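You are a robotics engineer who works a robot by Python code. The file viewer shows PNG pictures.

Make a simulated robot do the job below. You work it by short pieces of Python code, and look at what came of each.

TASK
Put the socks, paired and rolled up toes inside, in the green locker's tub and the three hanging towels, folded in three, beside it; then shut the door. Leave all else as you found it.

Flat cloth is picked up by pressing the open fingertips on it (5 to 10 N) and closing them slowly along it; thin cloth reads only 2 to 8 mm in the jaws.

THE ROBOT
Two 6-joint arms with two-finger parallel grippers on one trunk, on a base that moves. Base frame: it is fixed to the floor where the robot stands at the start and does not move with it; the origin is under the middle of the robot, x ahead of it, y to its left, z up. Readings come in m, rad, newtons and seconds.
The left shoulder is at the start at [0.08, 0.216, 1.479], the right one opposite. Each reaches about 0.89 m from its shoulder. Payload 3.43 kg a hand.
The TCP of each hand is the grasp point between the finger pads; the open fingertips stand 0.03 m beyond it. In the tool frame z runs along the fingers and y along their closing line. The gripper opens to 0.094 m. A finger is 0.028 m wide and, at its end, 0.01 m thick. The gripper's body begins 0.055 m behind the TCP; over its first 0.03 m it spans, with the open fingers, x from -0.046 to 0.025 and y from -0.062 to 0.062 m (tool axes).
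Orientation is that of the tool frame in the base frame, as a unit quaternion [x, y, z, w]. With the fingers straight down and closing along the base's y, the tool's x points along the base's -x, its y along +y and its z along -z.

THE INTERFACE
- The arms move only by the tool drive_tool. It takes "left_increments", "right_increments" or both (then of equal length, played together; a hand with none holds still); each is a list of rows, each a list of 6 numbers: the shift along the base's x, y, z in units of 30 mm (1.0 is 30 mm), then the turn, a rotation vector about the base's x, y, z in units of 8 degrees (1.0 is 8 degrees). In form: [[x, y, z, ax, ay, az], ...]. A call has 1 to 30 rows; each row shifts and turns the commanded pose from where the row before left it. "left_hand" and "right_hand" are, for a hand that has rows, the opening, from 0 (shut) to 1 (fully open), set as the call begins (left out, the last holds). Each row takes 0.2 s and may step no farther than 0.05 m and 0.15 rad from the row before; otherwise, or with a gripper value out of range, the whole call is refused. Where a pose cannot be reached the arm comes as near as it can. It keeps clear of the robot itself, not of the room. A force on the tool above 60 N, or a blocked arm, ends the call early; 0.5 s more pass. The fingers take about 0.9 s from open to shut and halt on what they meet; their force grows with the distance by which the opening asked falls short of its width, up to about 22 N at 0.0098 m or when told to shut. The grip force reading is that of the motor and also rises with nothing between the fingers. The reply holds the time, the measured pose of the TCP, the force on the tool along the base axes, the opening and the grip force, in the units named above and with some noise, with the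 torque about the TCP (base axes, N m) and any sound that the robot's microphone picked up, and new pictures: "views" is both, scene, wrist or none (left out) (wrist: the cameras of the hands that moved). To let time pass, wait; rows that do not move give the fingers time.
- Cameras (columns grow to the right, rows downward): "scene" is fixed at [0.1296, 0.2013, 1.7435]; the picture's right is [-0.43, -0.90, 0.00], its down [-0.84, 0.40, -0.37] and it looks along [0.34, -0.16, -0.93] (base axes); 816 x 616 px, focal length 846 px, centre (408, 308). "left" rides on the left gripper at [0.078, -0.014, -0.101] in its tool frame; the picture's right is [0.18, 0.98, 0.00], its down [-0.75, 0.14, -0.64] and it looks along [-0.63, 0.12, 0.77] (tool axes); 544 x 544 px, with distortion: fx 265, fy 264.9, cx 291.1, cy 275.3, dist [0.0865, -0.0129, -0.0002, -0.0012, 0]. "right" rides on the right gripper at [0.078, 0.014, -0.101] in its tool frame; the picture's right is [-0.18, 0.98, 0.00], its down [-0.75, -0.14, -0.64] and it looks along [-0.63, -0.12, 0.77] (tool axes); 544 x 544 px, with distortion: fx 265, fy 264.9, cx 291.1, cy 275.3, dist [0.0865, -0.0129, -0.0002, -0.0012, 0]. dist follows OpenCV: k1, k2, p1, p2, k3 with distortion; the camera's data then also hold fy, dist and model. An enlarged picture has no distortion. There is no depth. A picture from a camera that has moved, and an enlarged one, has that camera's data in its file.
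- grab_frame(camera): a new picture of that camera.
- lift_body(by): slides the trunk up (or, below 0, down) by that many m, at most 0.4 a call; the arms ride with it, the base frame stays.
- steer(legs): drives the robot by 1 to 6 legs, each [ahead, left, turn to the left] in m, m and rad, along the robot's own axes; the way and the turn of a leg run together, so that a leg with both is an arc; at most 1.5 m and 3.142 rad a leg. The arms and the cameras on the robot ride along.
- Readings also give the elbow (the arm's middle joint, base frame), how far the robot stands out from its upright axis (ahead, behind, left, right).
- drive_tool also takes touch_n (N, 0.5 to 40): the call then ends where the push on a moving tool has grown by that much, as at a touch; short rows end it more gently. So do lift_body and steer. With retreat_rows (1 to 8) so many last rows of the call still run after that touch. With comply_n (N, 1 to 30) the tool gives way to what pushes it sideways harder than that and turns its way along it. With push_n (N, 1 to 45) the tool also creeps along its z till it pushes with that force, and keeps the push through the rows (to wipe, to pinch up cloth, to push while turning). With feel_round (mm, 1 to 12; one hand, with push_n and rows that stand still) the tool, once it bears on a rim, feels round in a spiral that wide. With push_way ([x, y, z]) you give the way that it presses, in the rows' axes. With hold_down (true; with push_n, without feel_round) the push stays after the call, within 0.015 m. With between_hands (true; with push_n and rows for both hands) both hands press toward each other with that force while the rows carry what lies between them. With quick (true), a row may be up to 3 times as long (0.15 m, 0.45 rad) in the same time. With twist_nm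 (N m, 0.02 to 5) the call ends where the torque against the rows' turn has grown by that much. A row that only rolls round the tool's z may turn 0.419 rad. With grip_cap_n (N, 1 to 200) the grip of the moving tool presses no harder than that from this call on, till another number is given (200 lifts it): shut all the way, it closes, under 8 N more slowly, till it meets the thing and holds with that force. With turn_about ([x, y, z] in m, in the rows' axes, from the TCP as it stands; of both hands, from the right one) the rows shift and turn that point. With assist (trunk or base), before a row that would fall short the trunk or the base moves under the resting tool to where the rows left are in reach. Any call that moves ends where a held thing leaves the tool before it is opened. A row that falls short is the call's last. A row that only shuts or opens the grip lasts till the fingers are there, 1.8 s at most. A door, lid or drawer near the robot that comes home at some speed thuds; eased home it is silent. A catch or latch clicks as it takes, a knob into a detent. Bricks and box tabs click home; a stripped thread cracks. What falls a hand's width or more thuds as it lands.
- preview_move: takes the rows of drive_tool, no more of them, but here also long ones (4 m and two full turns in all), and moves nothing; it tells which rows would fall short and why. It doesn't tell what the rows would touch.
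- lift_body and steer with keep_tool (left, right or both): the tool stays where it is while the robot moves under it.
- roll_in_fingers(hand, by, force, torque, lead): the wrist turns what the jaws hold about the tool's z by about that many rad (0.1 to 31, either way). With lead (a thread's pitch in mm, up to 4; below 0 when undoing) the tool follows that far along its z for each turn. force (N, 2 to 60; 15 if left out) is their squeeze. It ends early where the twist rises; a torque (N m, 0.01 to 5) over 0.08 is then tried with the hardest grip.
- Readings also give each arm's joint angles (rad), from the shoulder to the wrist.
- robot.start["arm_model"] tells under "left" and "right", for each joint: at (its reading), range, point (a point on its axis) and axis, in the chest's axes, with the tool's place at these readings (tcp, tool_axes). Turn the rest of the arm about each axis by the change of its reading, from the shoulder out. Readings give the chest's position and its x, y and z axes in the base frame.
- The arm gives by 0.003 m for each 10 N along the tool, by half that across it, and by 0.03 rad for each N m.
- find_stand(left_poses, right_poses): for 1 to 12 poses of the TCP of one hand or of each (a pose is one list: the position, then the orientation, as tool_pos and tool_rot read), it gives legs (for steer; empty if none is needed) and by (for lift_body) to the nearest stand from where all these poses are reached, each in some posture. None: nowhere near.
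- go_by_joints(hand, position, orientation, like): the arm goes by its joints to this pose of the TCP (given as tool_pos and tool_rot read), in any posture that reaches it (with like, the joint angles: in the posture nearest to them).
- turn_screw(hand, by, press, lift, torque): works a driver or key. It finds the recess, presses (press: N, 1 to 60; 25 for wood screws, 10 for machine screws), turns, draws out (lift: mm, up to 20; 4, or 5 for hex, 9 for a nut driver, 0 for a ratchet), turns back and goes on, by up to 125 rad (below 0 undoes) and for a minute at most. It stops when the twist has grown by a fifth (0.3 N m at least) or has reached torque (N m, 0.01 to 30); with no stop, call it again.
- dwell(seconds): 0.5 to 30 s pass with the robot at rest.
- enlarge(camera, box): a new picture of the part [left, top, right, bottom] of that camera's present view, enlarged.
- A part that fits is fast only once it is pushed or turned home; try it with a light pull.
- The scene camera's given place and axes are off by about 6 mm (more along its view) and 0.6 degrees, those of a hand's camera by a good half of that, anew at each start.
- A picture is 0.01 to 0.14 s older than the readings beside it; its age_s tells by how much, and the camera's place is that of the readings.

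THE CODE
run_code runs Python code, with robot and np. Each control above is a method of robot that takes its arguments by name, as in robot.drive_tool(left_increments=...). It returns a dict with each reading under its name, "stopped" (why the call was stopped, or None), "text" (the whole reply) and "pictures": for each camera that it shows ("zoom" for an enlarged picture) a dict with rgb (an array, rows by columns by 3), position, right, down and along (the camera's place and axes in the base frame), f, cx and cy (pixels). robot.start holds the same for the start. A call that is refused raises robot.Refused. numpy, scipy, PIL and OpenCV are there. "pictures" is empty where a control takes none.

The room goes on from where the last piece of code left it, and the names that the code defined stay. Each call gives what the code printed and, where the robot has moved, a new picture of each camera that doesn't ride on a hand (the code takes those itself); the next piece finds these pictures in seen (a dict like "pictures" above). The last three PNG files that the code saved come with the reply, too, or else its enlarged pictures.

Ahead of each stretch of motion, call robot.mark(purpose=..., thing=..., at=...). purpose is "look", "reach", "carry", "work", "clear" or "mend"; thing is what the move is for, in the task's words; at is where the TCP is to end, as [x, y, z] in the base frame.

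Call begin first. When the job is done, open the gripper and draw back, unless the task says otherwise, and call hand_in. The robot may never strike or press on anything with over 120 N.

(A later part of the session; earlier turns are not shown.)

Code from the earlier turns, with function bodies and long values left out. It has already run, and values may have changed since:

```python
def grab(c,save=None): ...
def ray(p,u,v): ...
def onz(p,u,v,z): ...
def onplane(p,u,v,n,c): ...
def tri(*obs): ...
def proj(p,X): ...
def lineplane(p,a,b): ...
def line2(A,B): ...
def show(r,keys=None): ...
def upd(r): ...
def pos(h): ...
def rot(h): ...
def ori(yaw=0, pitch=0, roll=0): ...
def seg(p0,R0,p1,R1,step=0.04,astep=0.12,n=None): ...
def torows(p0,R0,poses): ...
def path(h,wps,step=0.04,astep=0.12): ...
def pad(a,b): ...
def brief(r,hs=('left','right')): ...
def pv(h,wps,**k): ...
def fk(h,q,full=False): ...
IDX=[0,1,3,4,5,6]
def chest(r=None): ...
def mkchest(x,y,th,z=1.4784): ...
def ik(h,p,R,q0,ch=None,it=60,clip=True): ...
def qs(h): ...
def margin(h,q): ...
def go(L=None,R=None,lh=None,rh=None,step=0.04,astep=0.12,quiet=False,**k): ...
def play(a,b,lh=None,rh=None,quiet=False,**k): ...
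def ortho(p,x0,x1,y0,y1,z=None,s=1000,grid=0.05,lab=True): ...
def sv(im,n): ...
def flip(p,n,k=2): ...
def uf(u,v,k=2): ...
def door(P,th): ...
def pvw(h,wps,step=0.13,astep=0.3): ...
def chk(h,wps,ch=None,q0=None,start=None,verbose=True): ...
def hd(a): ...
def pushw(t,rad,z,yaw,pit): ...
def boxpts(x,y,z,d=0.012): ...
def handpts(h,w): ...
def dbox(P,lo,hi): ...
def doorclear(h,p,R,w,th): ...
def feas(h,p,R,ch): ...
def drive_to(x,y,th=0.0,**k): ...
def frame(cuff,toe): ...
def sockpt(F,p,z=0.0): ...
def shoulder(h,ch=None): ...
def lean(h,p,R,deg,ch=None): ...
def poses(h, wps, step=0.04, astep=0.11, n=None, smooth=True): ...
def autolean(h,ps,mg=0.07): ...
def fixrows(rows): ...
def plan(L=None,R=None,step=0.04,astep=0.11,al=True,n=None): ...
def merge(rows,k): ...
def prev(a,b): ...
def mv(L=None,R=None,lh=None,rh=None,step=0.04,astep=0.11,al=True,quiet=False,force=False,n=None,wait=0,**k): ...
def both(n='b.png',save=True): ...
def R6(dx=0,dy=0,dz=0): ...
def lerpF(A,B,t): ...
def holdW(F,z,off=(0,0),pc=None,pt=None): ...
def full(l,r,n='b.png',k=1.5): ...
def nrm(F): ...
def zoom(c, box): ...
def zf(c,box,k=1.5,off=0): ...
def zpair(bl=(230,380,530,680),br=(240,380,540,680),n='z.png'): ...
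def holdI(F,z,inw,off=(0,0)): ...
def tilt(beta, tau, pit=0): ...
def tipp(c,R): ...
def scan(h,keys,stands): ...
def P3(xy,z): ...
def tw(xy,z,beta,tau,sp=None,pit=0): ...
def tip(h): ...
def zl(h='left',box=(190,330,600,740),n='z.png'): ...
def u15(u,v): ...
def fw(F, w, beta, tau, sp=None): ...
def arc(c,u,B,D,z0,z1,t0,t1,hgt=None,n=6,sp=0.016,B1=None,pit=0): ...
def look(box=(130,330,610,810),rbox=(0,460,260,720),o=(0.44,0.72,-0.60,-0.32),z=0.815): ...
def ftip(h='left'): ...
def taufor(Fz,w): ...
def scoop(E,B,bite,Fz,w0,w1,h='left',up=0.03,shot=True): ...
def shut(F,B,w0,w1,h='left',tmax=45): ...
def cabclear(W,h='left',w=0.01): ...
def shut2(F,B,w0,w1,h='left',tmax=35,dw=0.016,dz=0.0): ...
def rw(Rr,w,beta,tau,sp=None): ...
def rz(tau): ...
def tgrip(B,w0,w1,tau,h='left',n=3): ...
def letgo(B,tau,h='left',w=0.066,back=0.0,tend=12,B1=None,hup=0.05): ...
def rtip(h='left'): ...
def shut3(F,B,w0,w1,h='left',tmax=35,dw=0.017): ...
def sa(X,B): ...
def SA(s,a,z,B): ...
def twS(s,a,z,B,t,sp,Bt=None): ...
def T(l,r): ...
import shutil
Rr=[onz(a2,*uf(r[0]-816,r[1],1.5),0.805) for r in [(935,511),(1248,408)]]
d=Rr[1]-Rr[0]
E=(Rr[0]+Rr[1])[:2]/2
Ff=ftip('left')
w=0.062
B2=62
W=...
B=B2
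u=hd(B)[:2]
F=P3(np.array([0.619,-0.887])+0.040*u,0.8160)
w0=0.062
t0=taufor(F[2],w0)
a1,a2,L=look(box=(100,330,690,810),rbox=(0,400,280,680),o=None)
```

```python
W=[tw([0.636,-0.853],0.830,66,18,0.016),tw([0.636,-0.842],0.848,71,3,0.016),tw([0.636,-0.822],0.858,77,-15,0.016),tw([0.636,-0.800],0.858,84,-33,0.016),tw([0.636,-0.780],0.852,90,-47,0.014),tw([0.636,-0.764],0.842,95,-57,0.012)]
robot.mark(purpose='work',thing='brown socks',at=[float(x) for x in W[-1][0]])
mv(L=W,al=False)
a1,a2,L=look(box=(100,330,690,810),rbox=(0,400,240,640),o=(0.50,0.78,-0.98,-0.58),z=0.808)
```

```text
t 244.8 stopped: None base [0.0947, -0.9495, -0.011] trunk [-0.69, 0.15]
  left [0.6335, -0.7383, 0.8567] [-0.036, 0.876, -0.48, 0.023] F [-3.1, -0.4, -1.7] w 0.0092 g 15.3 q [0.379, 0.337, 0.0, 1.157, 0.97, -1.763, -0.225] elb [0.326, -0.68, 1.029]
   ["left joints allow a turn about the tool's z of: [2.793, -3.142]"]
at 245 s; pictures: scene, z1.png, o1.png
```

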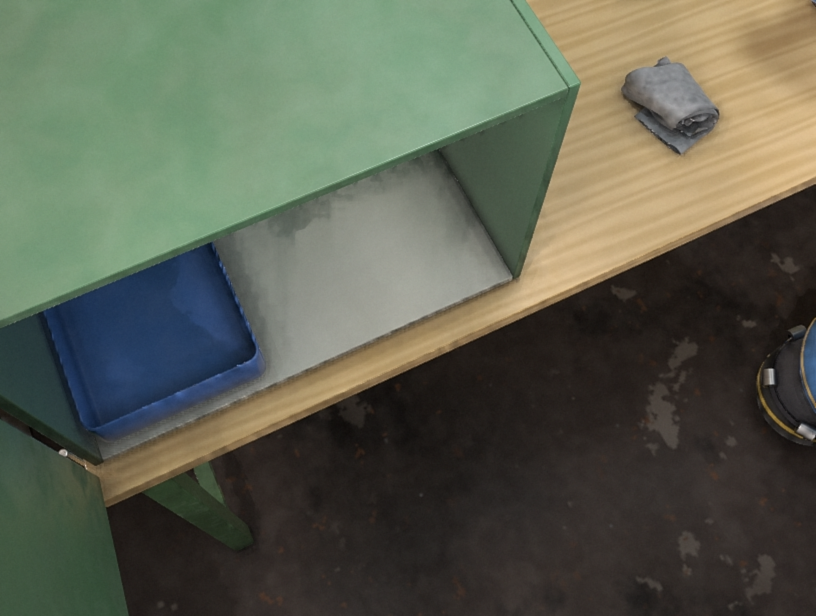

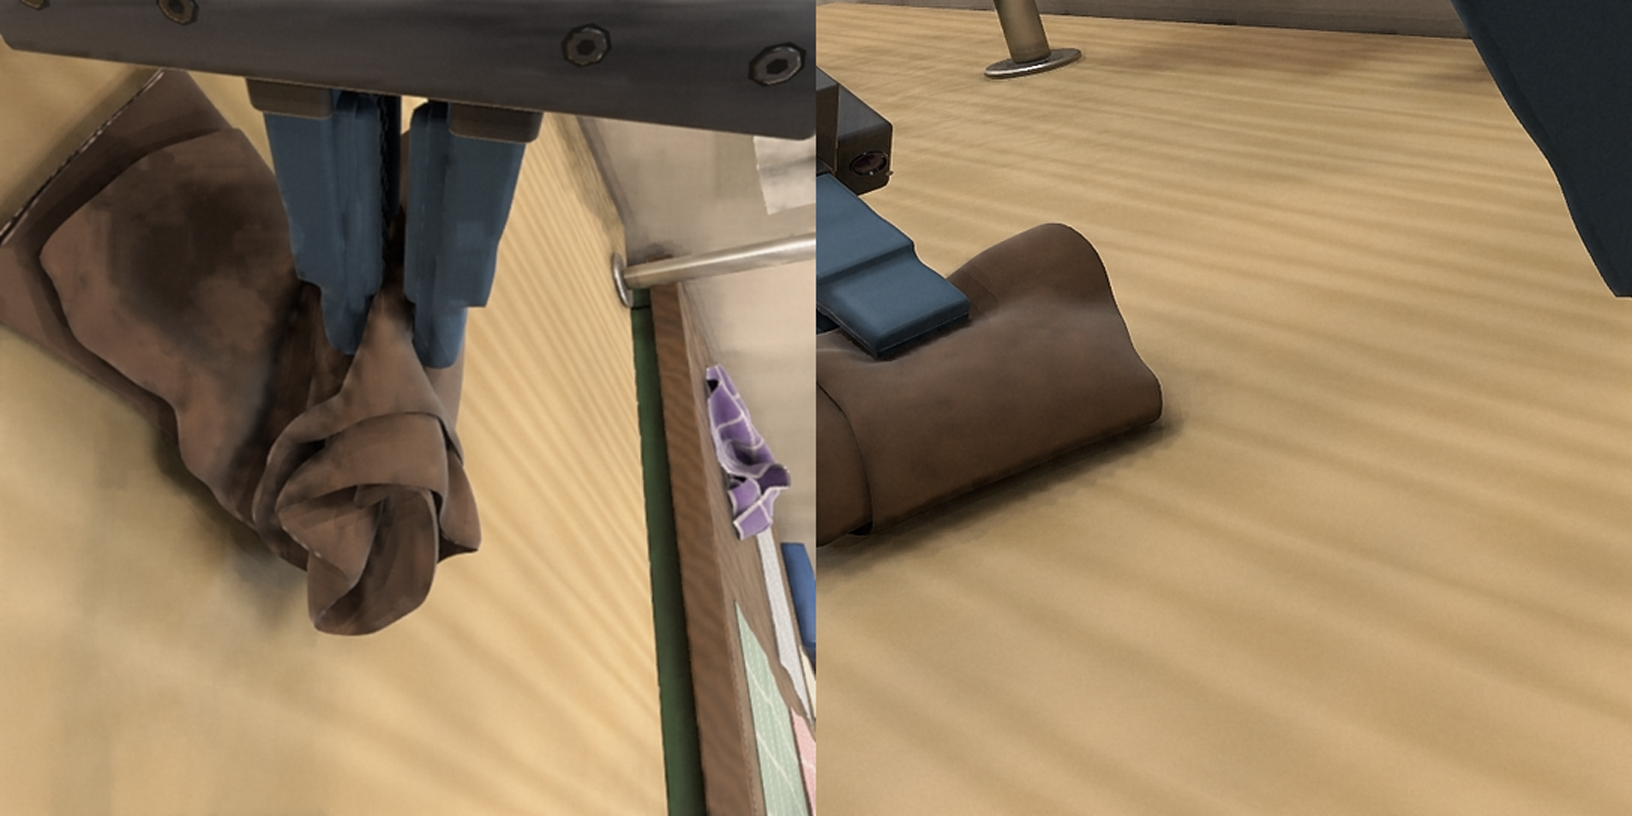

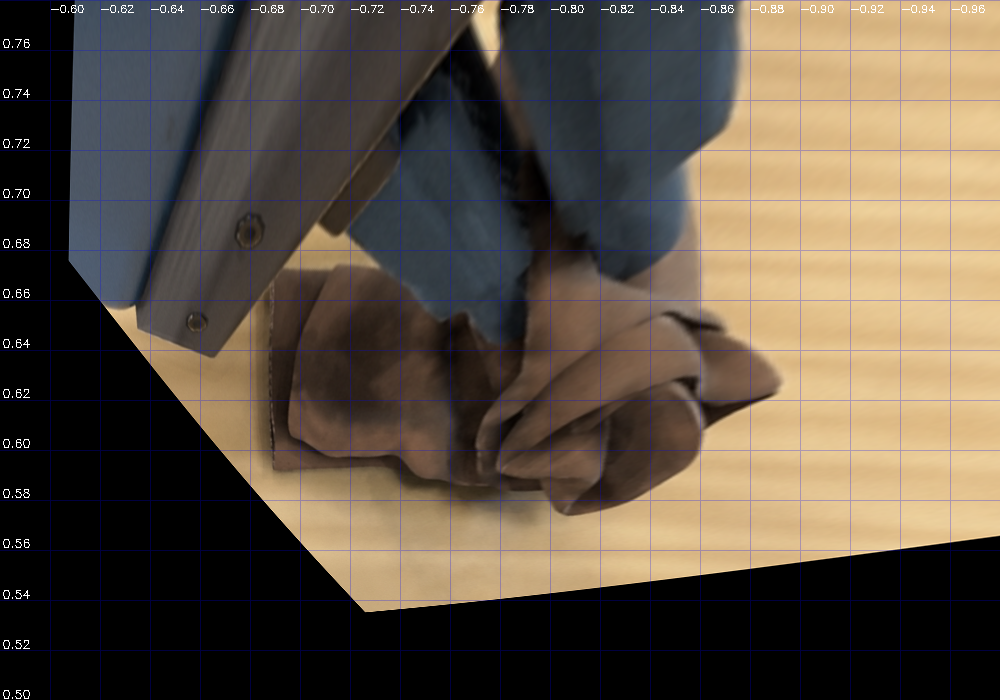

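```python
W=[tw([0.635,-0.750],0.833,97,-58,0.01),tw([0.634,-0.738],0.825,98,-55,0.008)]
mv(L=W,al=False)
B=98;u=hd(B)[:2]
a1,a2,L=look(box=(100,330,690,810),rbox=(0,400,240,640),o=None)
shutil.copy('z1.png','z0.png')
Ff=ftip('left')
mv(L=[fw(Ff,0.066,B,-50)],lh=0.066/0.094,al=False,n=2)
a1,a2,L=look(box=(100,330,690,810),rbox=(0,400,240,640),o=(0.50,0.78,-0.98,-0.58),z=0.808)
print(ftip('left'),rtip('left'))
```

```text
t 246.2 stopped: None base [0.0946, -0.9496, -0.011] trunk [-0.69, 0.15]
  left [0.6302, -0.7146, 0.8419] [-0.063, 0.884, -0.462, 0.029] F [-3.1, -1.9, 1.1] w 0.0093 g 16.1 q [0.424, 0.335, 0.0, 1.133, 0.927, -1.74, -0.239] elb [0.322, -0.674, 1.029]
   ["left joints allow a turn about the tool's z of: [2.618, -3.142]"]
t 248.3 stopped: None base [0.0947, -0.9495, -0.011] trunk [-0.69, 0.15]
  left [0.6333, -0.7345, 0.866] [-0.062, 0.904, -0.422, 0.031] F [-3.5, 0.1, -0.4] w 0.0658 g 0.0 q [0.358, 0.288, 0.0, 1.323, 0.867, -1.758, -0.11] elb [0.312, -0.688, 1.022]
   ["left joints allow a turn about the tool's z of: [2.793, -2.967]"]
[ 0.6337 -0.7363  0.8215] [ 0.6394 -0.7782  0.872 ]
at 248 s; pictures: scene, z0.png, z1.png, o1.png
```

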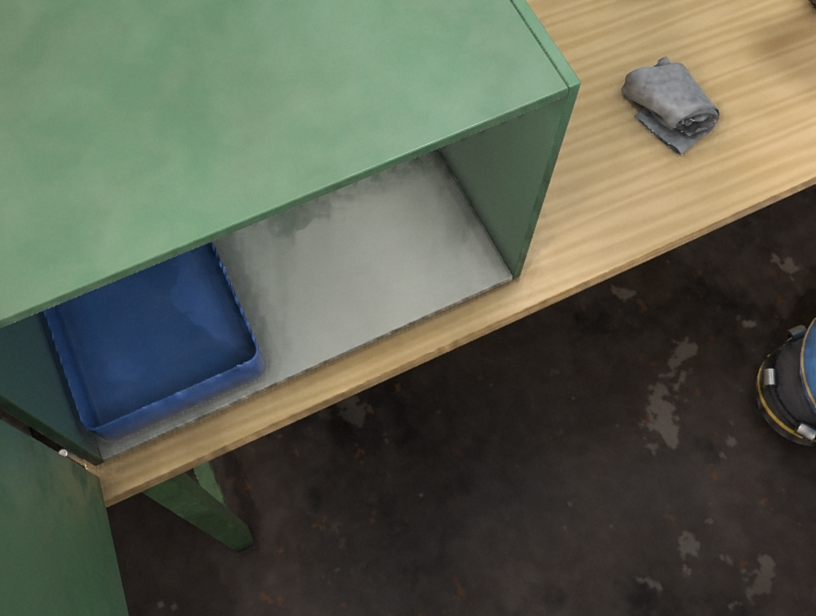

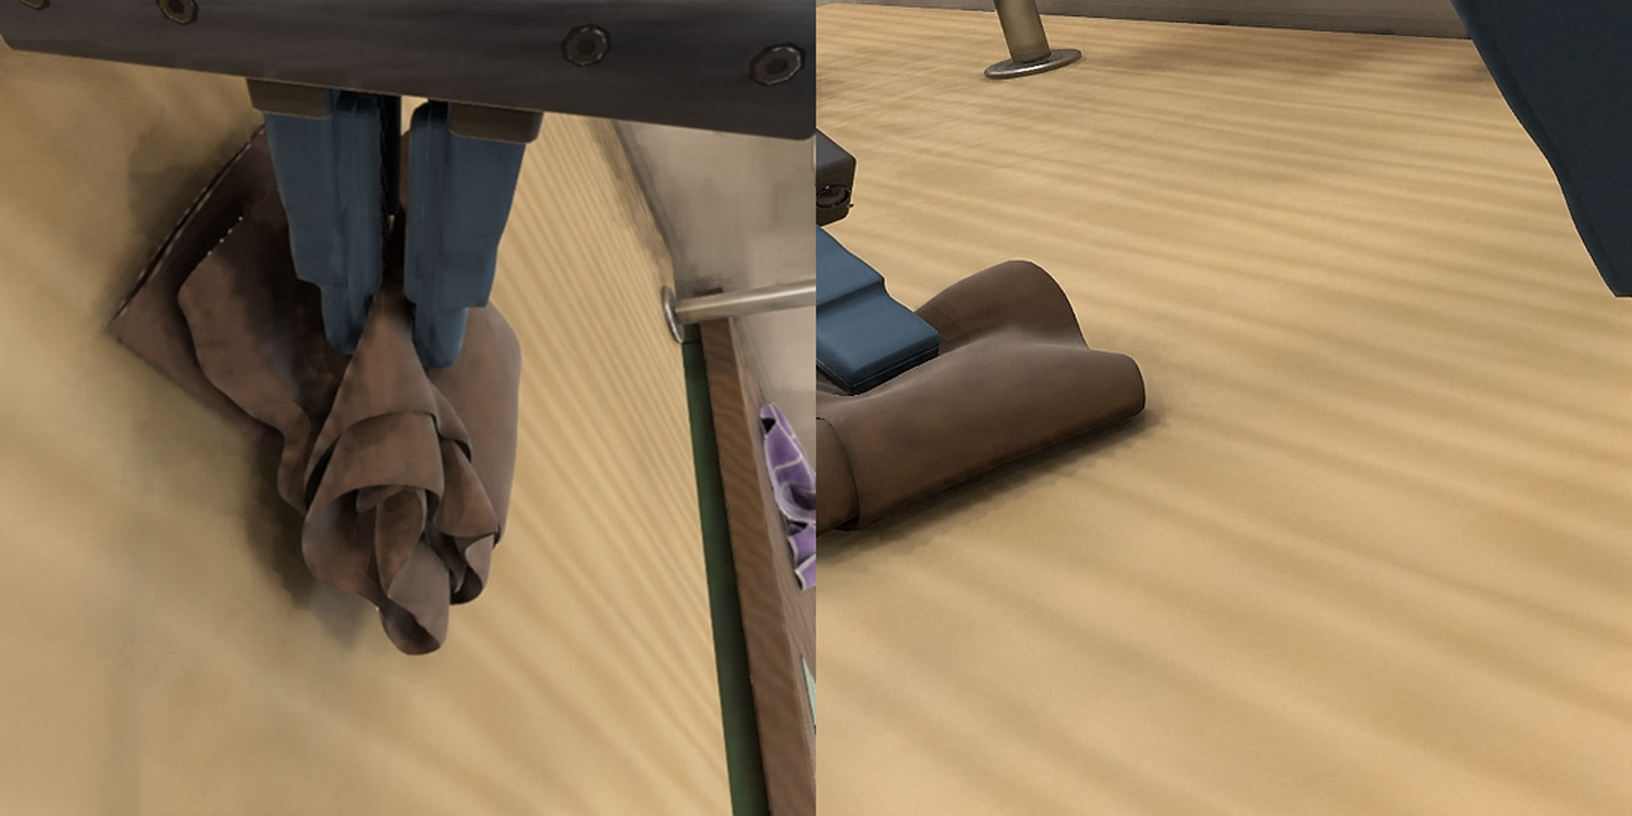

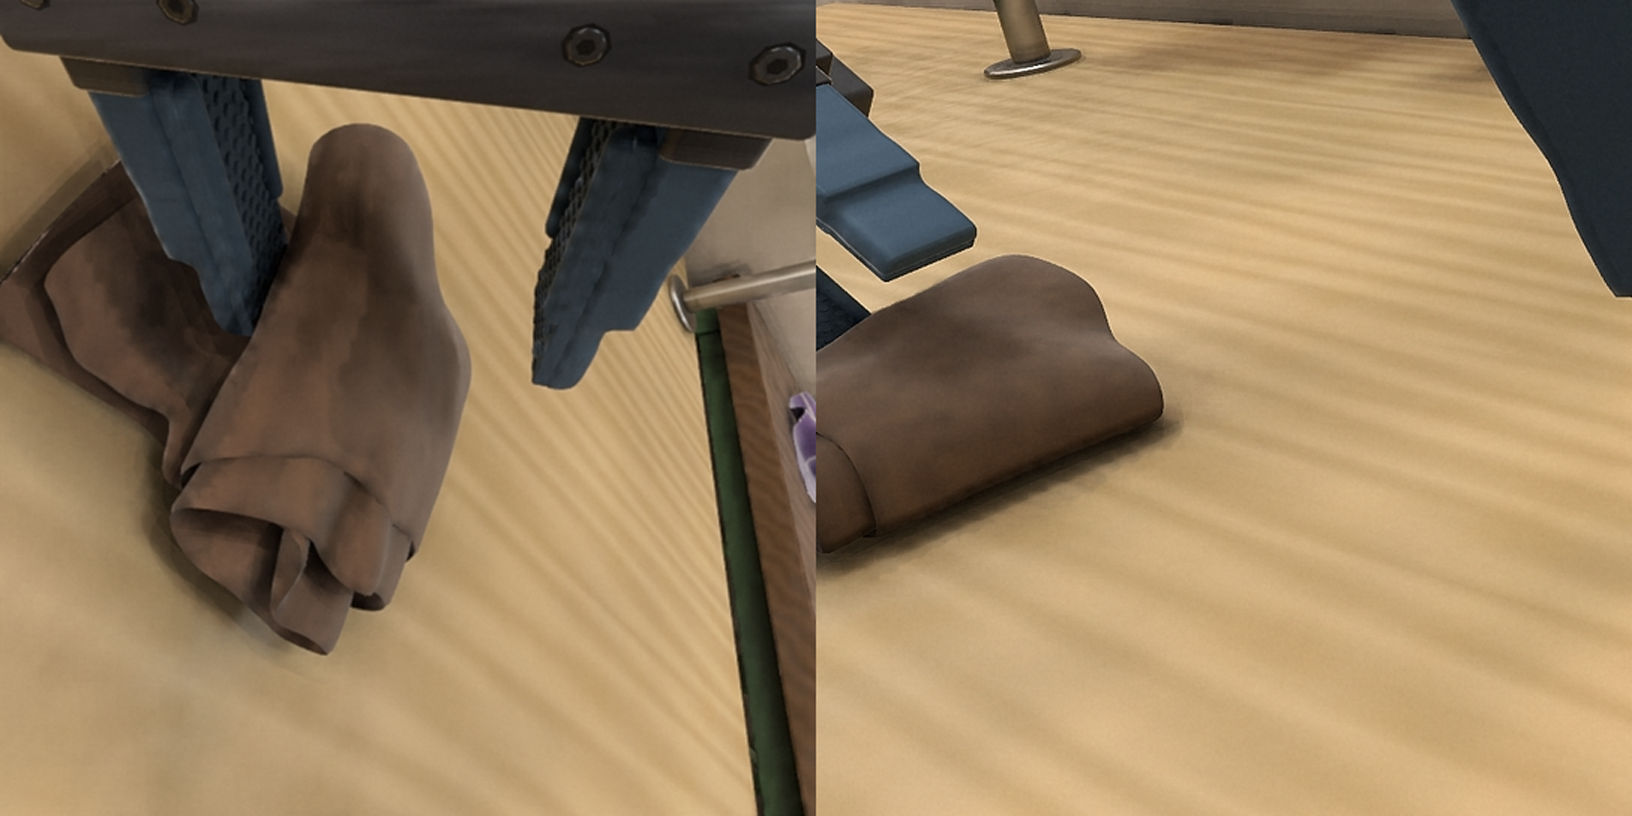

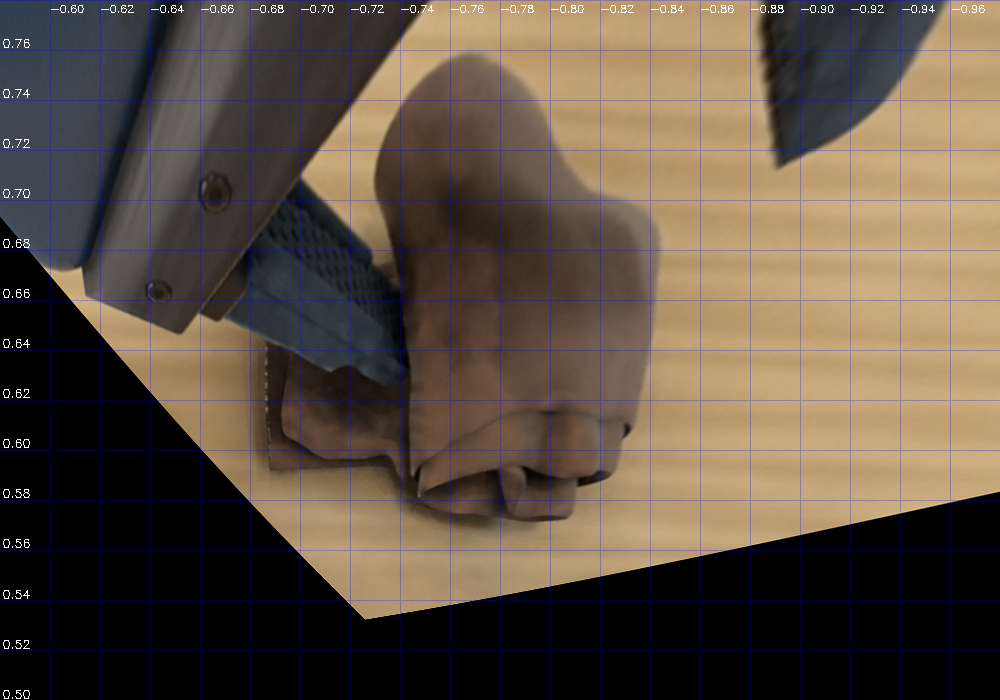

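```python
Ff=ftip('left');w=0.066;B=93;u=hd(B)[:2]
W=[fw(Ff+[0,0.008,0.014],w,97,-42,0.012),fw(Ff+[0,0.000,0.040],w,96,-30,0.016),fw([0.635,-0.785,0.864],w,94,-20,0.02),fw([0.636,-0.812,0.850],w,B,-18,0.014),fw([0.636,-0.806,0.833],w,B,-18,0.01),fw([0.634,-0.750,0.832],w,B,-18,0.012)]
robot.mark(purpose='work',thing='brown socks',at=[float(x) for x in W[-1][0]])
mv(L=W,al=False)
a1,a2,L=look(box=(50,330,690,816),rbox=(0,400,240,640),o=(0.50,0.78,-0.96,-0.56),z=0.808)
```

```text
t 251.9 stopped: None base [0.0947, -0.9496, -0.011] trunk [-0.69, 0.15]
  left [0.6345, -0.7726, 0.8702] [-0.027, 0.988, -0.155, 0.005] F [1.0, -2.5, -0.3] w 0.0658 g 0.0 q [0.065, 0.274, 0.0, 1.557, 0.319, -1.819, 0.079] elb [0.315, -0.728, 1.02]
   ["left joints allow a turn about the tool's z of: [2.967, -2.793]"]
at 252 s; pictures: scene, z1.png, o1.png
```

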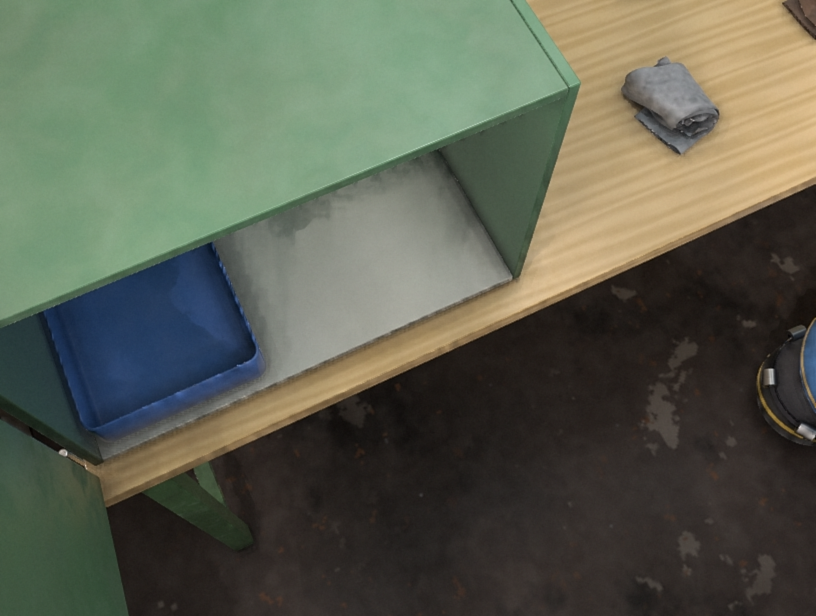

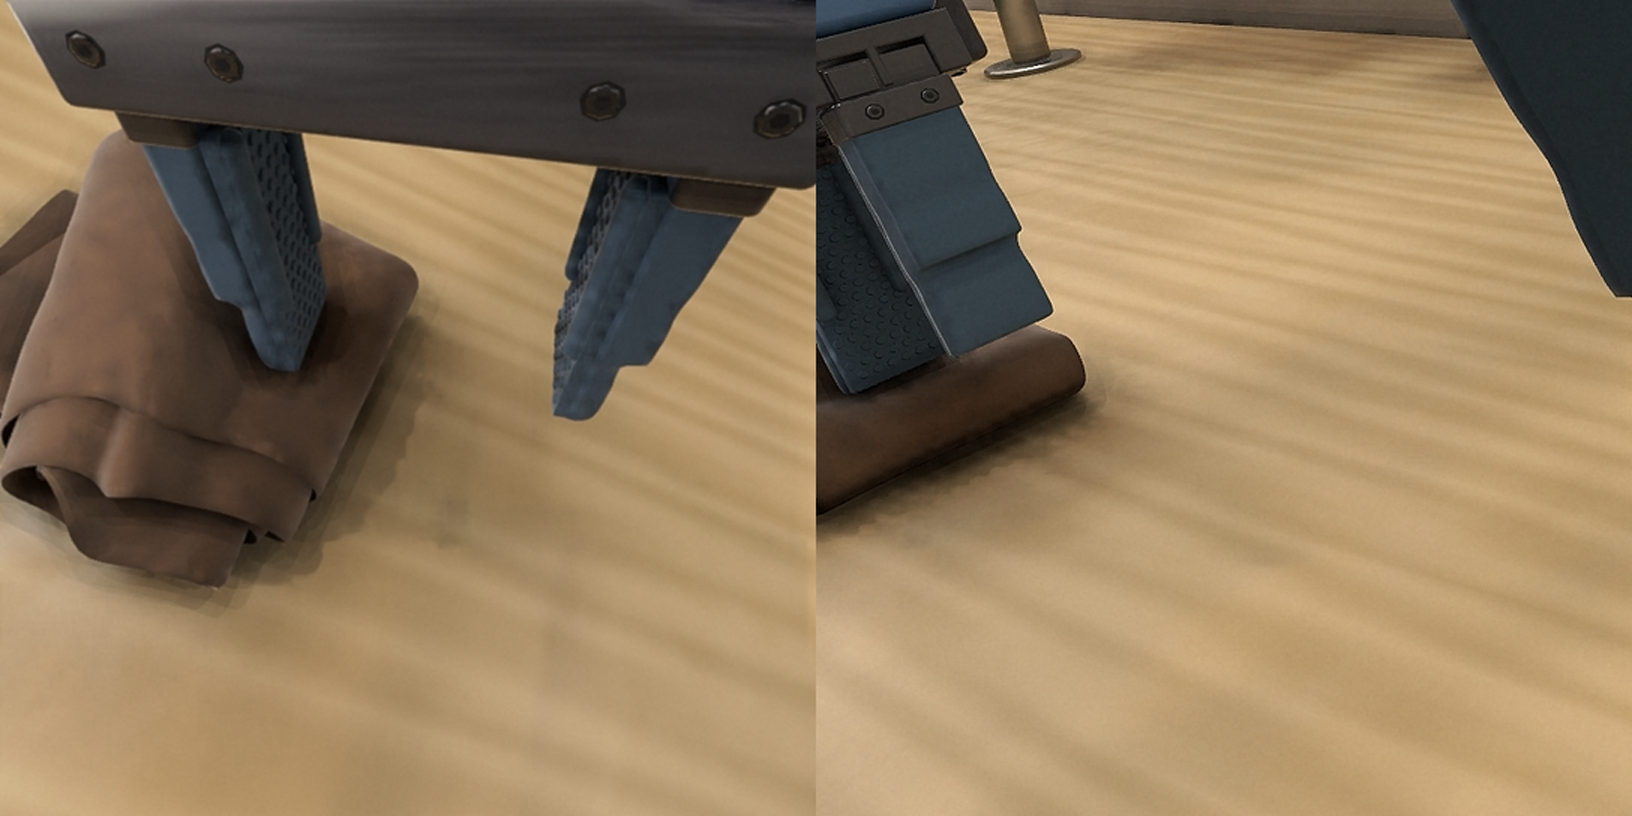

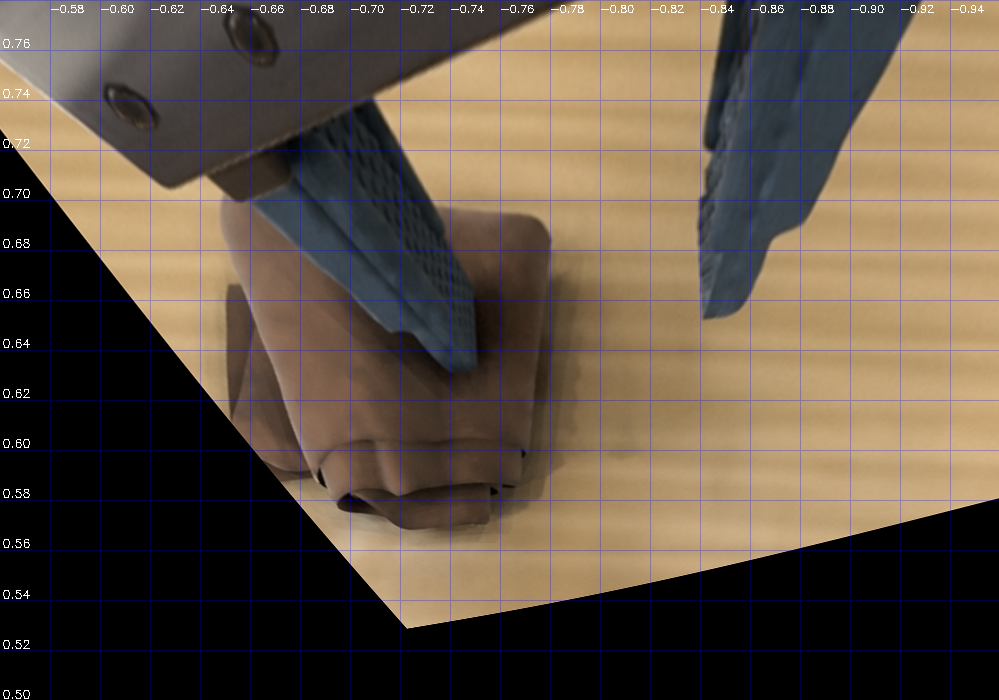

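```python
OBS={'tubF':([.466,.212,.8],[.480,.418,.870]),'tubR':([.466,.212,.8],[.84,.224,.870]),'tubL':([.466,.406,.8],[.84,.418,.870]),'tubB':([.826,.212,.8],[.84,.418,.870]),
'wallL':([.455,.418,.8],[.855,.434,1.178]),'wallR':([.455,-.112,.8],[.855,-.095,1.178]),'top':([.455,-.112,1.158],[.855,.432,1.178]),'back':([.84,-.112,.8],[.855,.432,1.178]),'door':([-.11,.436,.8],[.455,.50,1.178])}
def armpts(h,q,ch):
    pts=fk(h,q,True)[2]@ch[1].T+ch[0]
    return np.linspace(pts[1],pts[3],10),np.linspace(pts[3],pts[5],10),pts
def lclear(h,p,R,q,ch,w,obs=OBS):
    f,b=[R.apply(P)+p for P in handpts(h,w)];ua,fa,pts=armpts(h,q,ch);out=(9,'')
    for k,(lo,hi) in obs.items():
        out=min(out,(dbox(f,lo,hi),'f-'+k),(dbox(b,lo,hi),'h-'+k),(dbox(ua,lo,hi)-0.065,'ua-'+k),(dbox(fa,lo,hi)-0.055,'fa-'+k))
    return round(out[0],3),out[1]
def pathclear(h,W,ch=None,w=0.03,q0=None,start=None,obs=OBS,verbose=True):
    ch=ch or chest();q=qs(h) if q0 is None else q0;p,R=start or (pos(h),rot(h));worst=(9,'')
    for x in W:
        m=(9,'');mm=(9,0);ee=0;ec=9
        for pp,RR in seg(p,R,np.array(x[0]),x[1]):
            q,e=ik(h,pp,RR,q,ch);m=min(m,lclear(h,pp,RR,q,ch,w,obs));mm=min(mm,margin(h,q));ee=max(ee,e);ec=min(ec,np.hypot(*fk(h,q,True)[2][3][:2]))
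        p,R=np.array(x[0]),x[1];worst=min(worst,m)
        if verbose: print(h[0],np.round(p,3),'clear',m,'err %.4f marg %.2f j%d ec %.3f'%(ee,mm[0],mm[1],ec),np.round(q[IDX],2))
    return worst,q
for bx,by,z in [(0.095,-0.15,1.3586),(0.095,-0.05,1.3586),(0.095,0.05,1.3586),(0.12,-0.10,1.30),(0.05,-0.05,1.3586)]:
    ch=mkchest(bx,by,0,z);print(bx,by,z)
    for xy in [(0.62,0.315),(0.745,0.315)]:
        for pit,Bk in [(25,90),(35,90),(35,105)]:
            p,R=tw(xy,0.826,Bk,0,pit=pit);e,m,ec,q=feas('left',p,R,ch)
            print('   ',xy,pit,Bk,'e %.4f m %.2f j%d ec %.2f'%(e,m[0],m[1],ec),lclear('left',p,R,q,ch,0.08),np.round(armpts('left',q,ch)[2][3],2))
    p,R=tw((0.585,-0.41),0.808,95,0,pit=30);e,m,ec,q=feas('left',p,R,ch);print('   grey','e %.4f m %.2f j%d ec %.2f'%(e,m[0],m[1],ec),lclear('left',p,R,q,ch,0.09),np.round(q[IDX],2))
```

```text
0.095 -0.15 1.3586
    (0.62, 0.315) 25 90 e 0.0001 m 0.59 j5 ec 0.33 (np.float64(0.021), 'h-tubF') [0.26 0.13 1.01]
    (0.62, 0.315) 35 90 e 0.0000 m 0.75 j5 ec 0.30 (np.float64(0.0), 'h-tubF') [0.24 0.11 1.  ]
    (0.62, 0.315) 35 105 e 0.0000 m 0.84 j5 ec 0.28 (np.float64(-0.006), 'h-tubF') [0.23 0.1  1.  ]
    (0.745, 0.315) 25 90 e 0.0001 m 0.78 j5 ec 0.41 (np.float64(0.031), 'f-tubR') [0.36 0.17 1.06]
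    (0.745, 0.315) 35 90 e 0.0000 m 0.92 j5 ec 0.39 (np.float64(0.031), 'f-tubR') [0.33 0.16 1.04]
    (0.745, 0.315) 35 105 e 0.0000 m 0.98 j5 ec 0.37 (np.float64(0.014), 'h-tubR') [0.33 0.14 1.04]
   grey e 0.0001 m 0.66 j3 ec 0.22 (np.float64(0.087), 'ua-wallR') [-1.03  0.7   0.69 -0.5  -1.19  1.26]
0.095 -0.05 1.3586
    (0.62, 0.315) 25 90 e 0.0000 m 0.60 j5 ec 0.27 (np.float64(0.021), 'h-tubF') [0.23 0.19 1.  ]
    (0.62, 0.315) 35 90 e 0.0000 m 0.77 j3 ec 0.25 (np.float64(0.0), 'h-tubF') [0.2  0.18 1.  ]
    (0.62, 0.315) 35 105 e 0.0000 m 0.75 j3 ec 0.24 (np.float64(-0.006), 'h-tubF') [0.19 0.17 0.99]
    (0.745, 0.315) 25 90 e 0.0000 m 0.74 j5 ec 0.36 (np.float64(0.031), 'f-tubR') [0.34 0.22 1.04]
    (0.745, 0.315) 35 90 e 0.0000 m 0.91 j5 ec 0.34 (np.float64(0.031), 'f-tubR') [0.31 0.21 1.02]
    (0.745, 0.315) 35 105 e 0.0000 m 0.94 j5 ec 0.33 (np.float64(0.014), 'h-tubR') [0.31 0.2  1.02]
   grey e 0.0566 m 0.00 j3 ec 0.24 (np.float64(0.072), 'ua-top') [-1.1   1.06  0.03 -0.54 -0.94  1.45]
0.095 0.05 1.3586
    (0.62, 0.315) 25 90 e 0.0000 m 0.62 j5 ec 0.25 (np.float64(0.021), 'h-tubF') [0.21 0.27 1.  ]
    (0.62, 0.315) 35 90 e 0.0000 m 0.69 j3 ec 0.23 (np.float64(0.0), 'h-tubF') [0.17 0.26 0.99]
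    (0.62, 0.315) 35 105 e 0.0000 m 0.69 j3 ec 0.23 (np.float64(-0.006), 'h-tubF') [0.17 0.27 0.99]
    (0.745, 0.315) 25 90 e 0.0001 m 0.72 j5 ec 0.33 (np.float64(0.031), 'f-tubR') [0.33 0.28 1.03]
    (0.745, 0.315) 35 90 e 0.0000 m 0.91 j5 ec 0.30 (np.float64(0.031), 'f-tubR') [0.29 0.28 1.01]
    (0.745, 0.315) 35 105 e 0.0000 m 0.90 j5 ec 0.30 (np.float64(0.014), 'h-tubR') [0.3  0.27 1.02]
   grey e 0.1315 m 0.40 j3 ec 0.22 (np.float64(0.054), 'fa-wallR') [-1.16  0.93  0.43 -0.43 -1.15  1.32]
0.12 -0.1 1.3
    (0.62, 0.315) 25 90 e 0.0000 m 0.39 j5 ec 0.29 (np.float64(0.021), 'h-tubF') [0.26 0.15 0.94]
    (0.62, 0.315) 35 90 e 0.0001 m 0.58 j5 ec 0.26 (np.float64(0.0), 'h-tubF') [0.23 0.14 0.94]
    (0.62, 0.315) 35 105 e 0.0000 m 0.59 j3 ec 0.25 (np.float64(-0.006), 'h-tubF') [0.22 0.13 0.94]
    (0.745, 0.315) 25 90 e 0.0000 m 0.54 j5 ec 0.37 (np.float64(0.031), 'f-tubR') [0.36 0.19 0.98]
    (0.745, 0.315) 35 90 e 0.0000 m 0.70 j5 ec 0.35 (np.float64(0.031), 'f-tubR') [0.33 0.18 0.96]
    (0.745, 0.315) 35 105 e 0.0001 m 0.75 j5 ec 0.33 (np.float64(0.014), 'h-tubR') [0.32 0.16 0.96]
   grey e 0.0001 m 0.66 j3 ec 0.21 (np.float64(0.065), 'ua-wallR') [-1.11  0.8   0.69 -0.5  -1.32  1.28]
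0.05 -0.05 1.3586
    (0.62, 0.315) 25 90 e 0.0000 m 0.63 j5 ec 0.31 (np.float64(0.021), 'h-tubF') [0.22 0.2  1.01]
    (0.62, 0.315) 35 90 e 0.0000 m 0.83 j5 ec 0.28 (np.float64(0.0), 'h-tubF') [0.19 0.19 1.  ]
    (0.62, 0.315) 35 105 e 0.0000 m 0.87 j5 ec 0.27 (np.float64(-0.006), 'h-tubF') [0.19 0.18 1.  ]
    (0.745, 0.315) 25 90 e 0.0001 m 0.83 j5 ec 0.40 (np.float64(0.031), 'f-tubR') [0.34 0.23 1.07]
    (0.745, 0.315) 35 90 e 0.0001 m 0.98 j5 ec 0.37 (np.float64(0.031), 'f-tubR') [0.31 0.22 1.04]
    (0.745, 0.315) 35 105 e 0.0000 m 1.00 j5 ec 0.36 (np.float64(0.014), 'h-tubR') [0.3  0.21 1.04]
   grey e 0.0706 m 0.45 j3 ec 0.23 (np.float64(0.086), 'fa-wallR') [-1.04  0.86  0.49 -0.46 -1.1   1.26]
at 252 s; pictures: none, as the robot has not moved
```

```python
B=92
W=[fw([0.634,-0.738,0.852],0.08,B,-12,0.015),tw([0.628,-0.732],0.862,B,0,0.02,pit=20)]
robot.mark(purpose='reach',thing='brown socks',at=[float(x) for x in tw([0.63,-0.728],0.807,B,0,pit=20)[0]])
mv(L=W,lh=1.0,al=False)
a1,a2,L=look(box=(60,300,760,816),rbox=(0,400,240,640),o=(0.50,0.78,-0.92,-0.54),z=0.808)
```

```text
t 253.3 stopped: None base [0.0946, -0.9496, -0.011] trunk [-0.69, 0.15]
  left [0.6188, -0.7319, 0.891] [-0.016, 0.985, 0.003, 0.171] F [-0.5, -1.7, -1.8] w 0.0938 g 0.1 q [0.012, 0.065, 0.0, 1.89, -0.01, -1.611, 0.028] elb [0.242, -0.736, 0.999]
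   ["left joints allow a turn about the tool's z of: [2.967, -2.967]"]
at 253 s; pictures: scene, z1.png, o1.png
```

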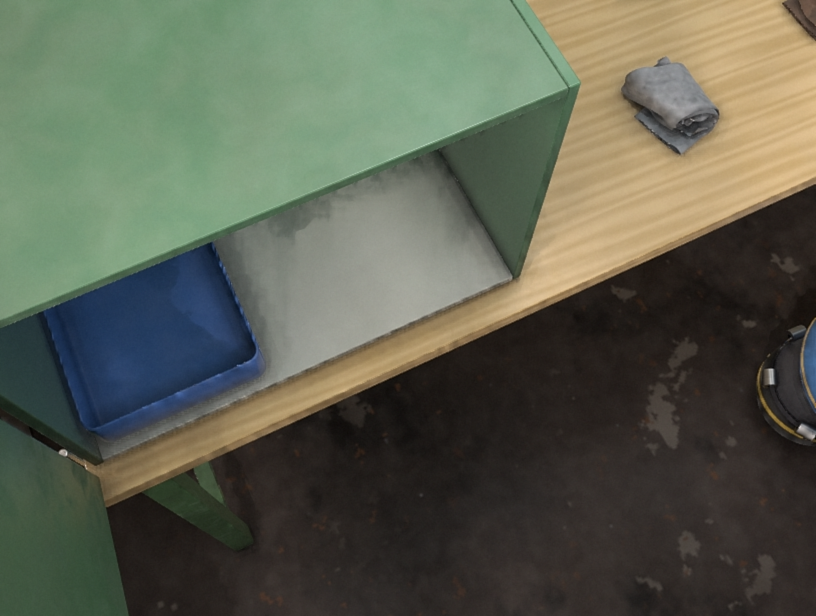

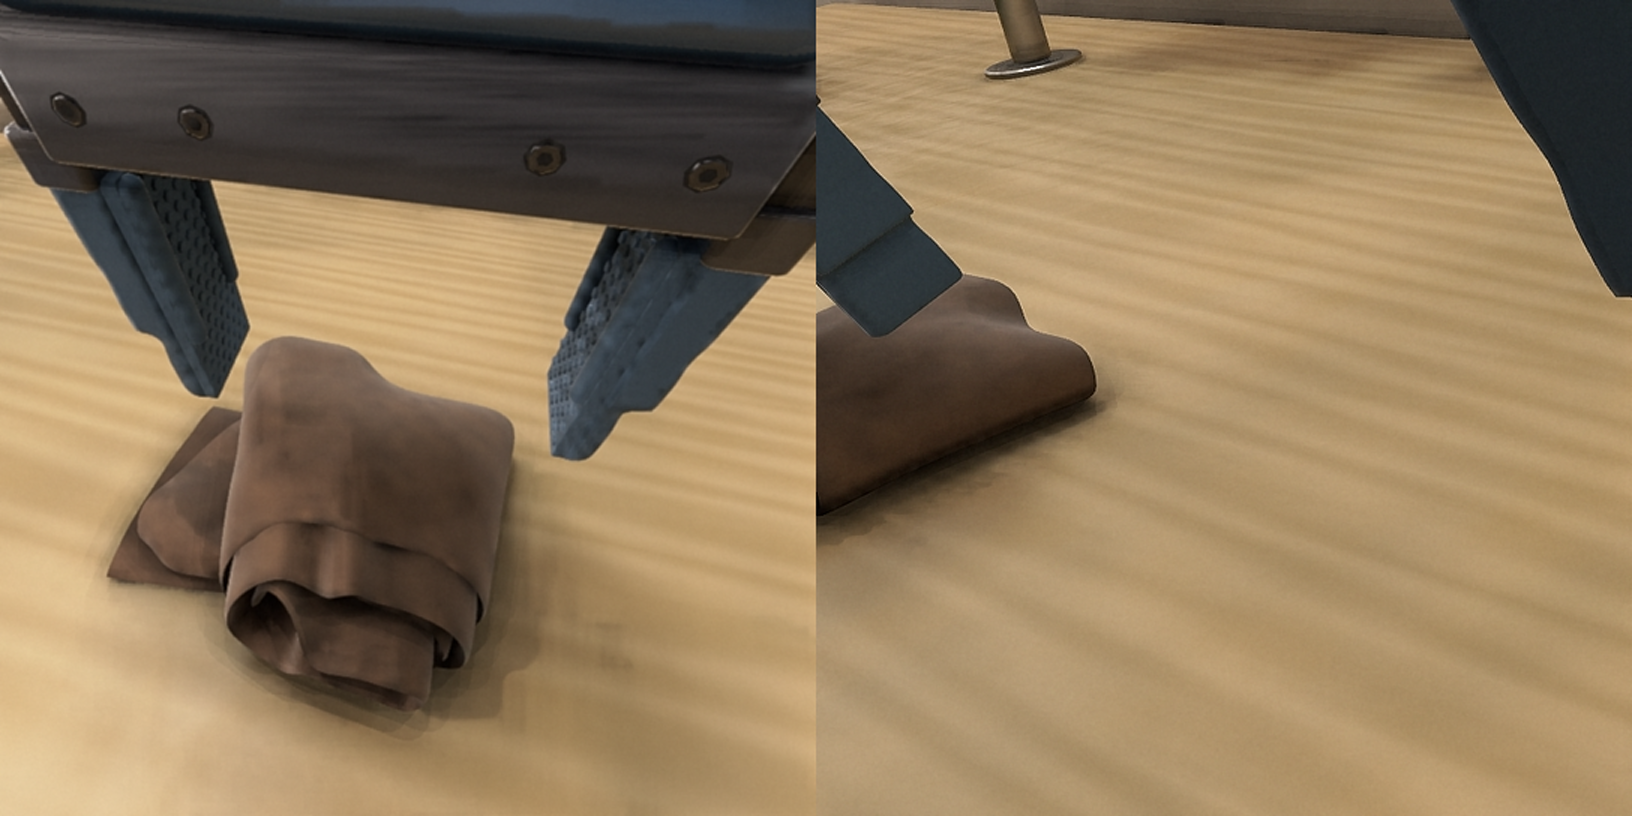

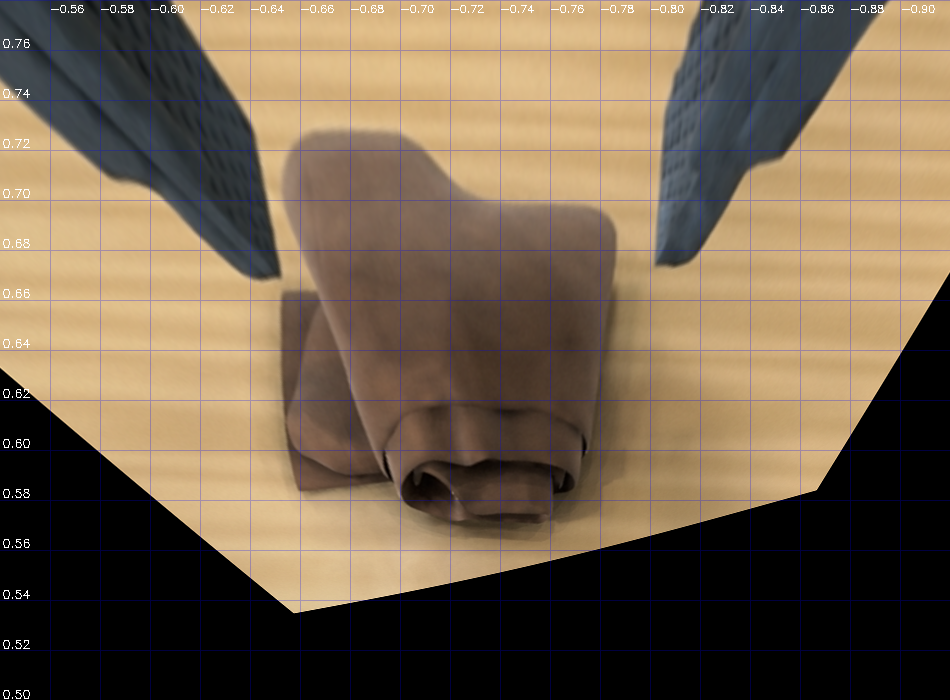

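```python
B=86;u=hd(B)[:2]
F=P3(np.array([0.634,-0.778])+0.040*u,0.8170);w0=0.064;t0=taufor(F[2],w0)
robot.mark(purpose='work',thing='brown socks',at=[float(x) for x in fw(F,0.014,B,30)[0]])
mv(L=[fw(F+P3(-0.002*u,0.036),w0,B,t0,0.015),fw(F+P3(-0.003*u,0.012),w0,B,t0,0.012),fw(F,w0,B,t0,0.005)],lh=w0/0.094,al=False)
shut2(F,B,w0,0.014,tmax=32,dw=0.017)
a1,a2,L=look(box=(60,330,690,816),rbox=(0,400,240,640),o=None)
print(ftip('left'),rtip('left'),tip('left'))
```

```text
t 255.5 stopped: None base [0.0946, -0.9496, -0.011] trunk [-0.69, 0.15]
  left [0.6336, -0.7767, 0.8394] [0.032, 0.993, 0.117, 0.004] F [1.2, -0.6, 1.6] w 0.0638 g 0.1 q [-0.187, 0.288, 0.0, 1.45, -0.237, -1.765, 0.087] elb [0.317, -0.763, 1.022]
   ["left joints allow a turn about the tool's z of: [2.967, -2.793]"]
  w 0.0481 asked 0.0473 F [0.3, -2.8, 2.4] g 0.7
  w 0.0291 asked 0.0307 F [-0.6, -2.8, 2.2] g 0.8
  w 0.0110 asked 0.0140 F [2.3, -1.0, 2.2] g 21.5
[ 0.6379 -0.7397  0.8172] [ 0.6373 -0.749   0.8114] [ 0.6376 -0.7444  0.8143]
at 259 s; pictures: scene, z1.png
```

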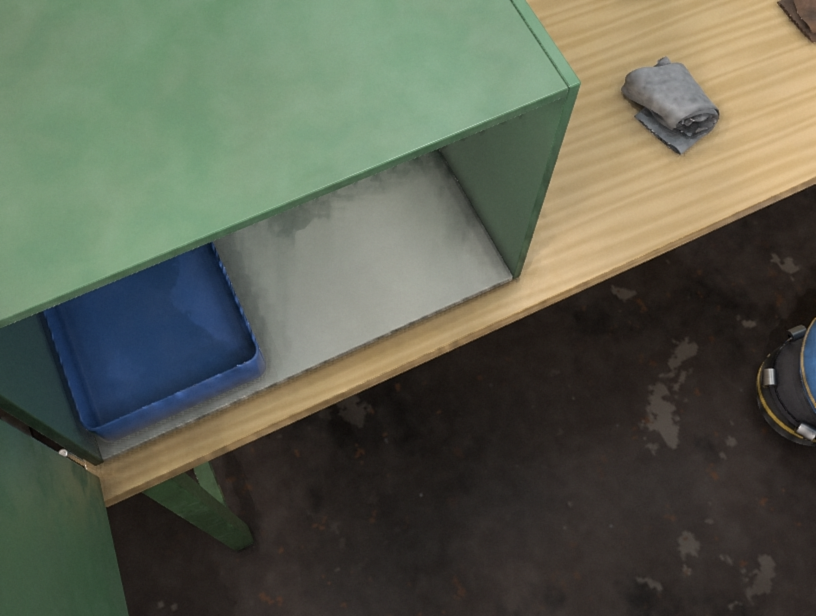

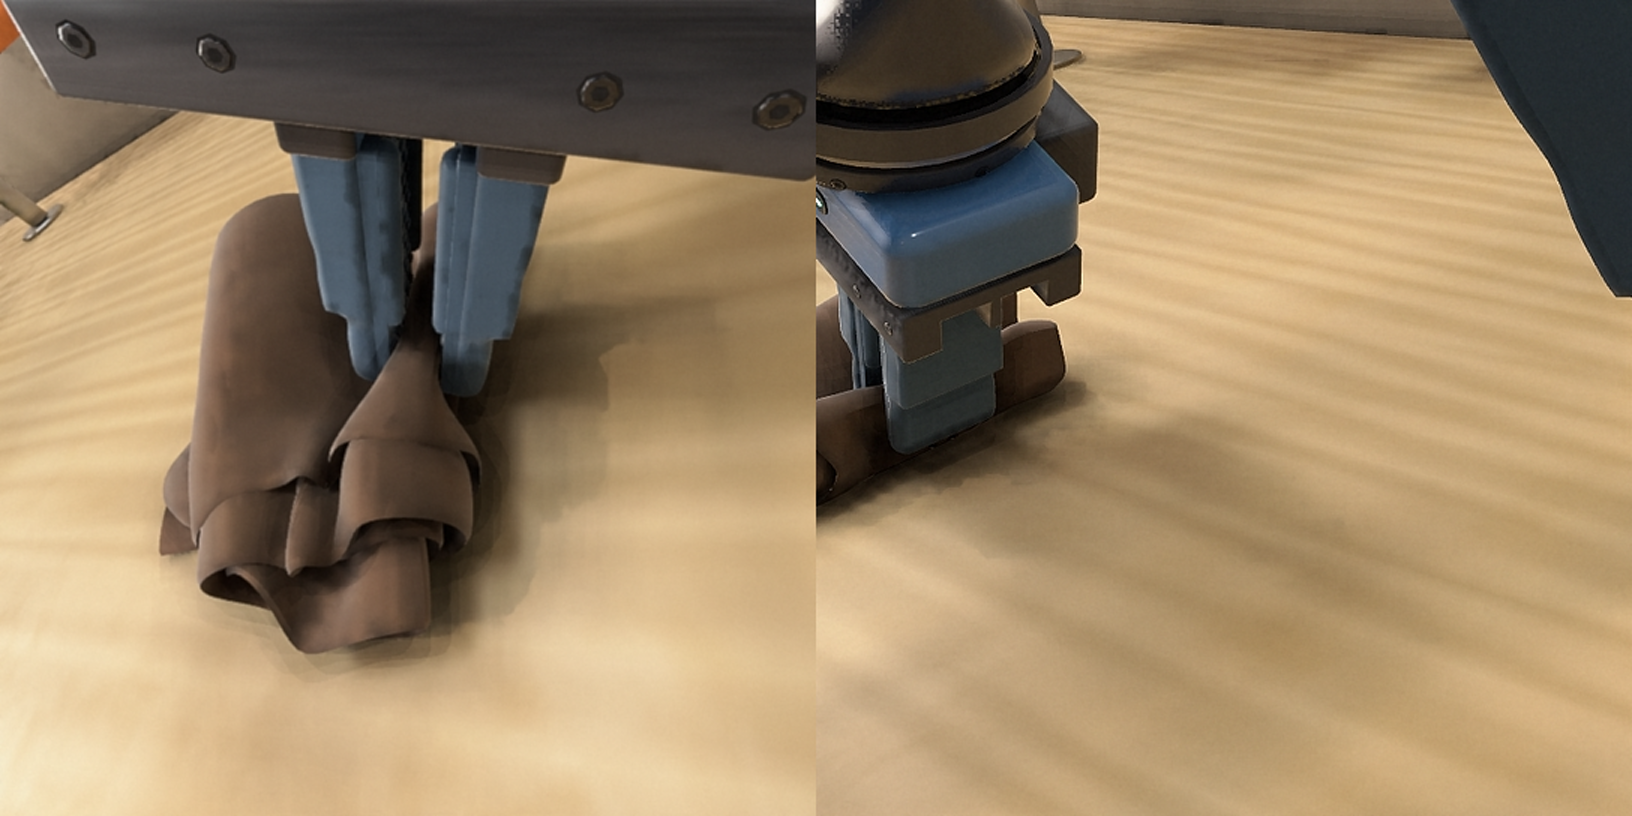

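```python
W=[tw([0.637,-0.742],0.834,87,18,0.016),tw([0.636,-0.731],0.852,88,3,0.016),tw([0.635,-0.712],0.864,89,-15,0.016),tw([0.634,-0.690],0.865,91,-33,0.016),tw([0.633,-0.668],0.859,92,-47,0.014),tw([0.632,-0.650],0.847,93,-57,0.012)]
robot.mark(purpose='work',thing='brown socks',at=[float(x) for x in W[-1][0]])
pathclear('left',W[-2:])
mv(L=W,al=False)
a1,a2,L=look(box=(60,330,690,816),rbox=(0,400,240,640),o=(0.50,0.78,-0.86,-0.50),z=0.806)
sz=robot.enlarge(camera='scene',box=[656,0,816,120])['pictures']['zoom'];sv(sz['rgb'],'s.png')
```

```text
l [ 0.632 -0.646  0.879] clear (np.float64(0.316), 'h-wallR') err 0.0000 marg 0.09 j5 ec 0.285 [ 0.5   0.44  1.16  0.77 -1.92 -0.3 ]
l [ 0.631 -0.625  0.863] clear (np.float64(0.274), 'h-wallR') err 0.0001 marg 0.10 j5 ec 0.406 [ 0.58  0.54  0.86  0.87 -1.89 -0.45]
t 262.2 stopped: None base [0.0947, -0.9495, -0.011] trunk [-0.69, 0.15]
  left [0.6305, -0.6246, 0.8611] [-0.023, 0.877, -0.48, 0.011] F [-5.3, 0.9, 0.0] w 0.0092 g 16.5 q [0.579, 0.545, 0.0, 0.838, 0.876, -1.888, -0.457] elb [0.366, -0.617, 1.068]
   ["left joints allow a turn about the tool's z of: [2.443, -3.316]"]
at 262 s; pictures: scene, z1.png, o1.png, s.png
```

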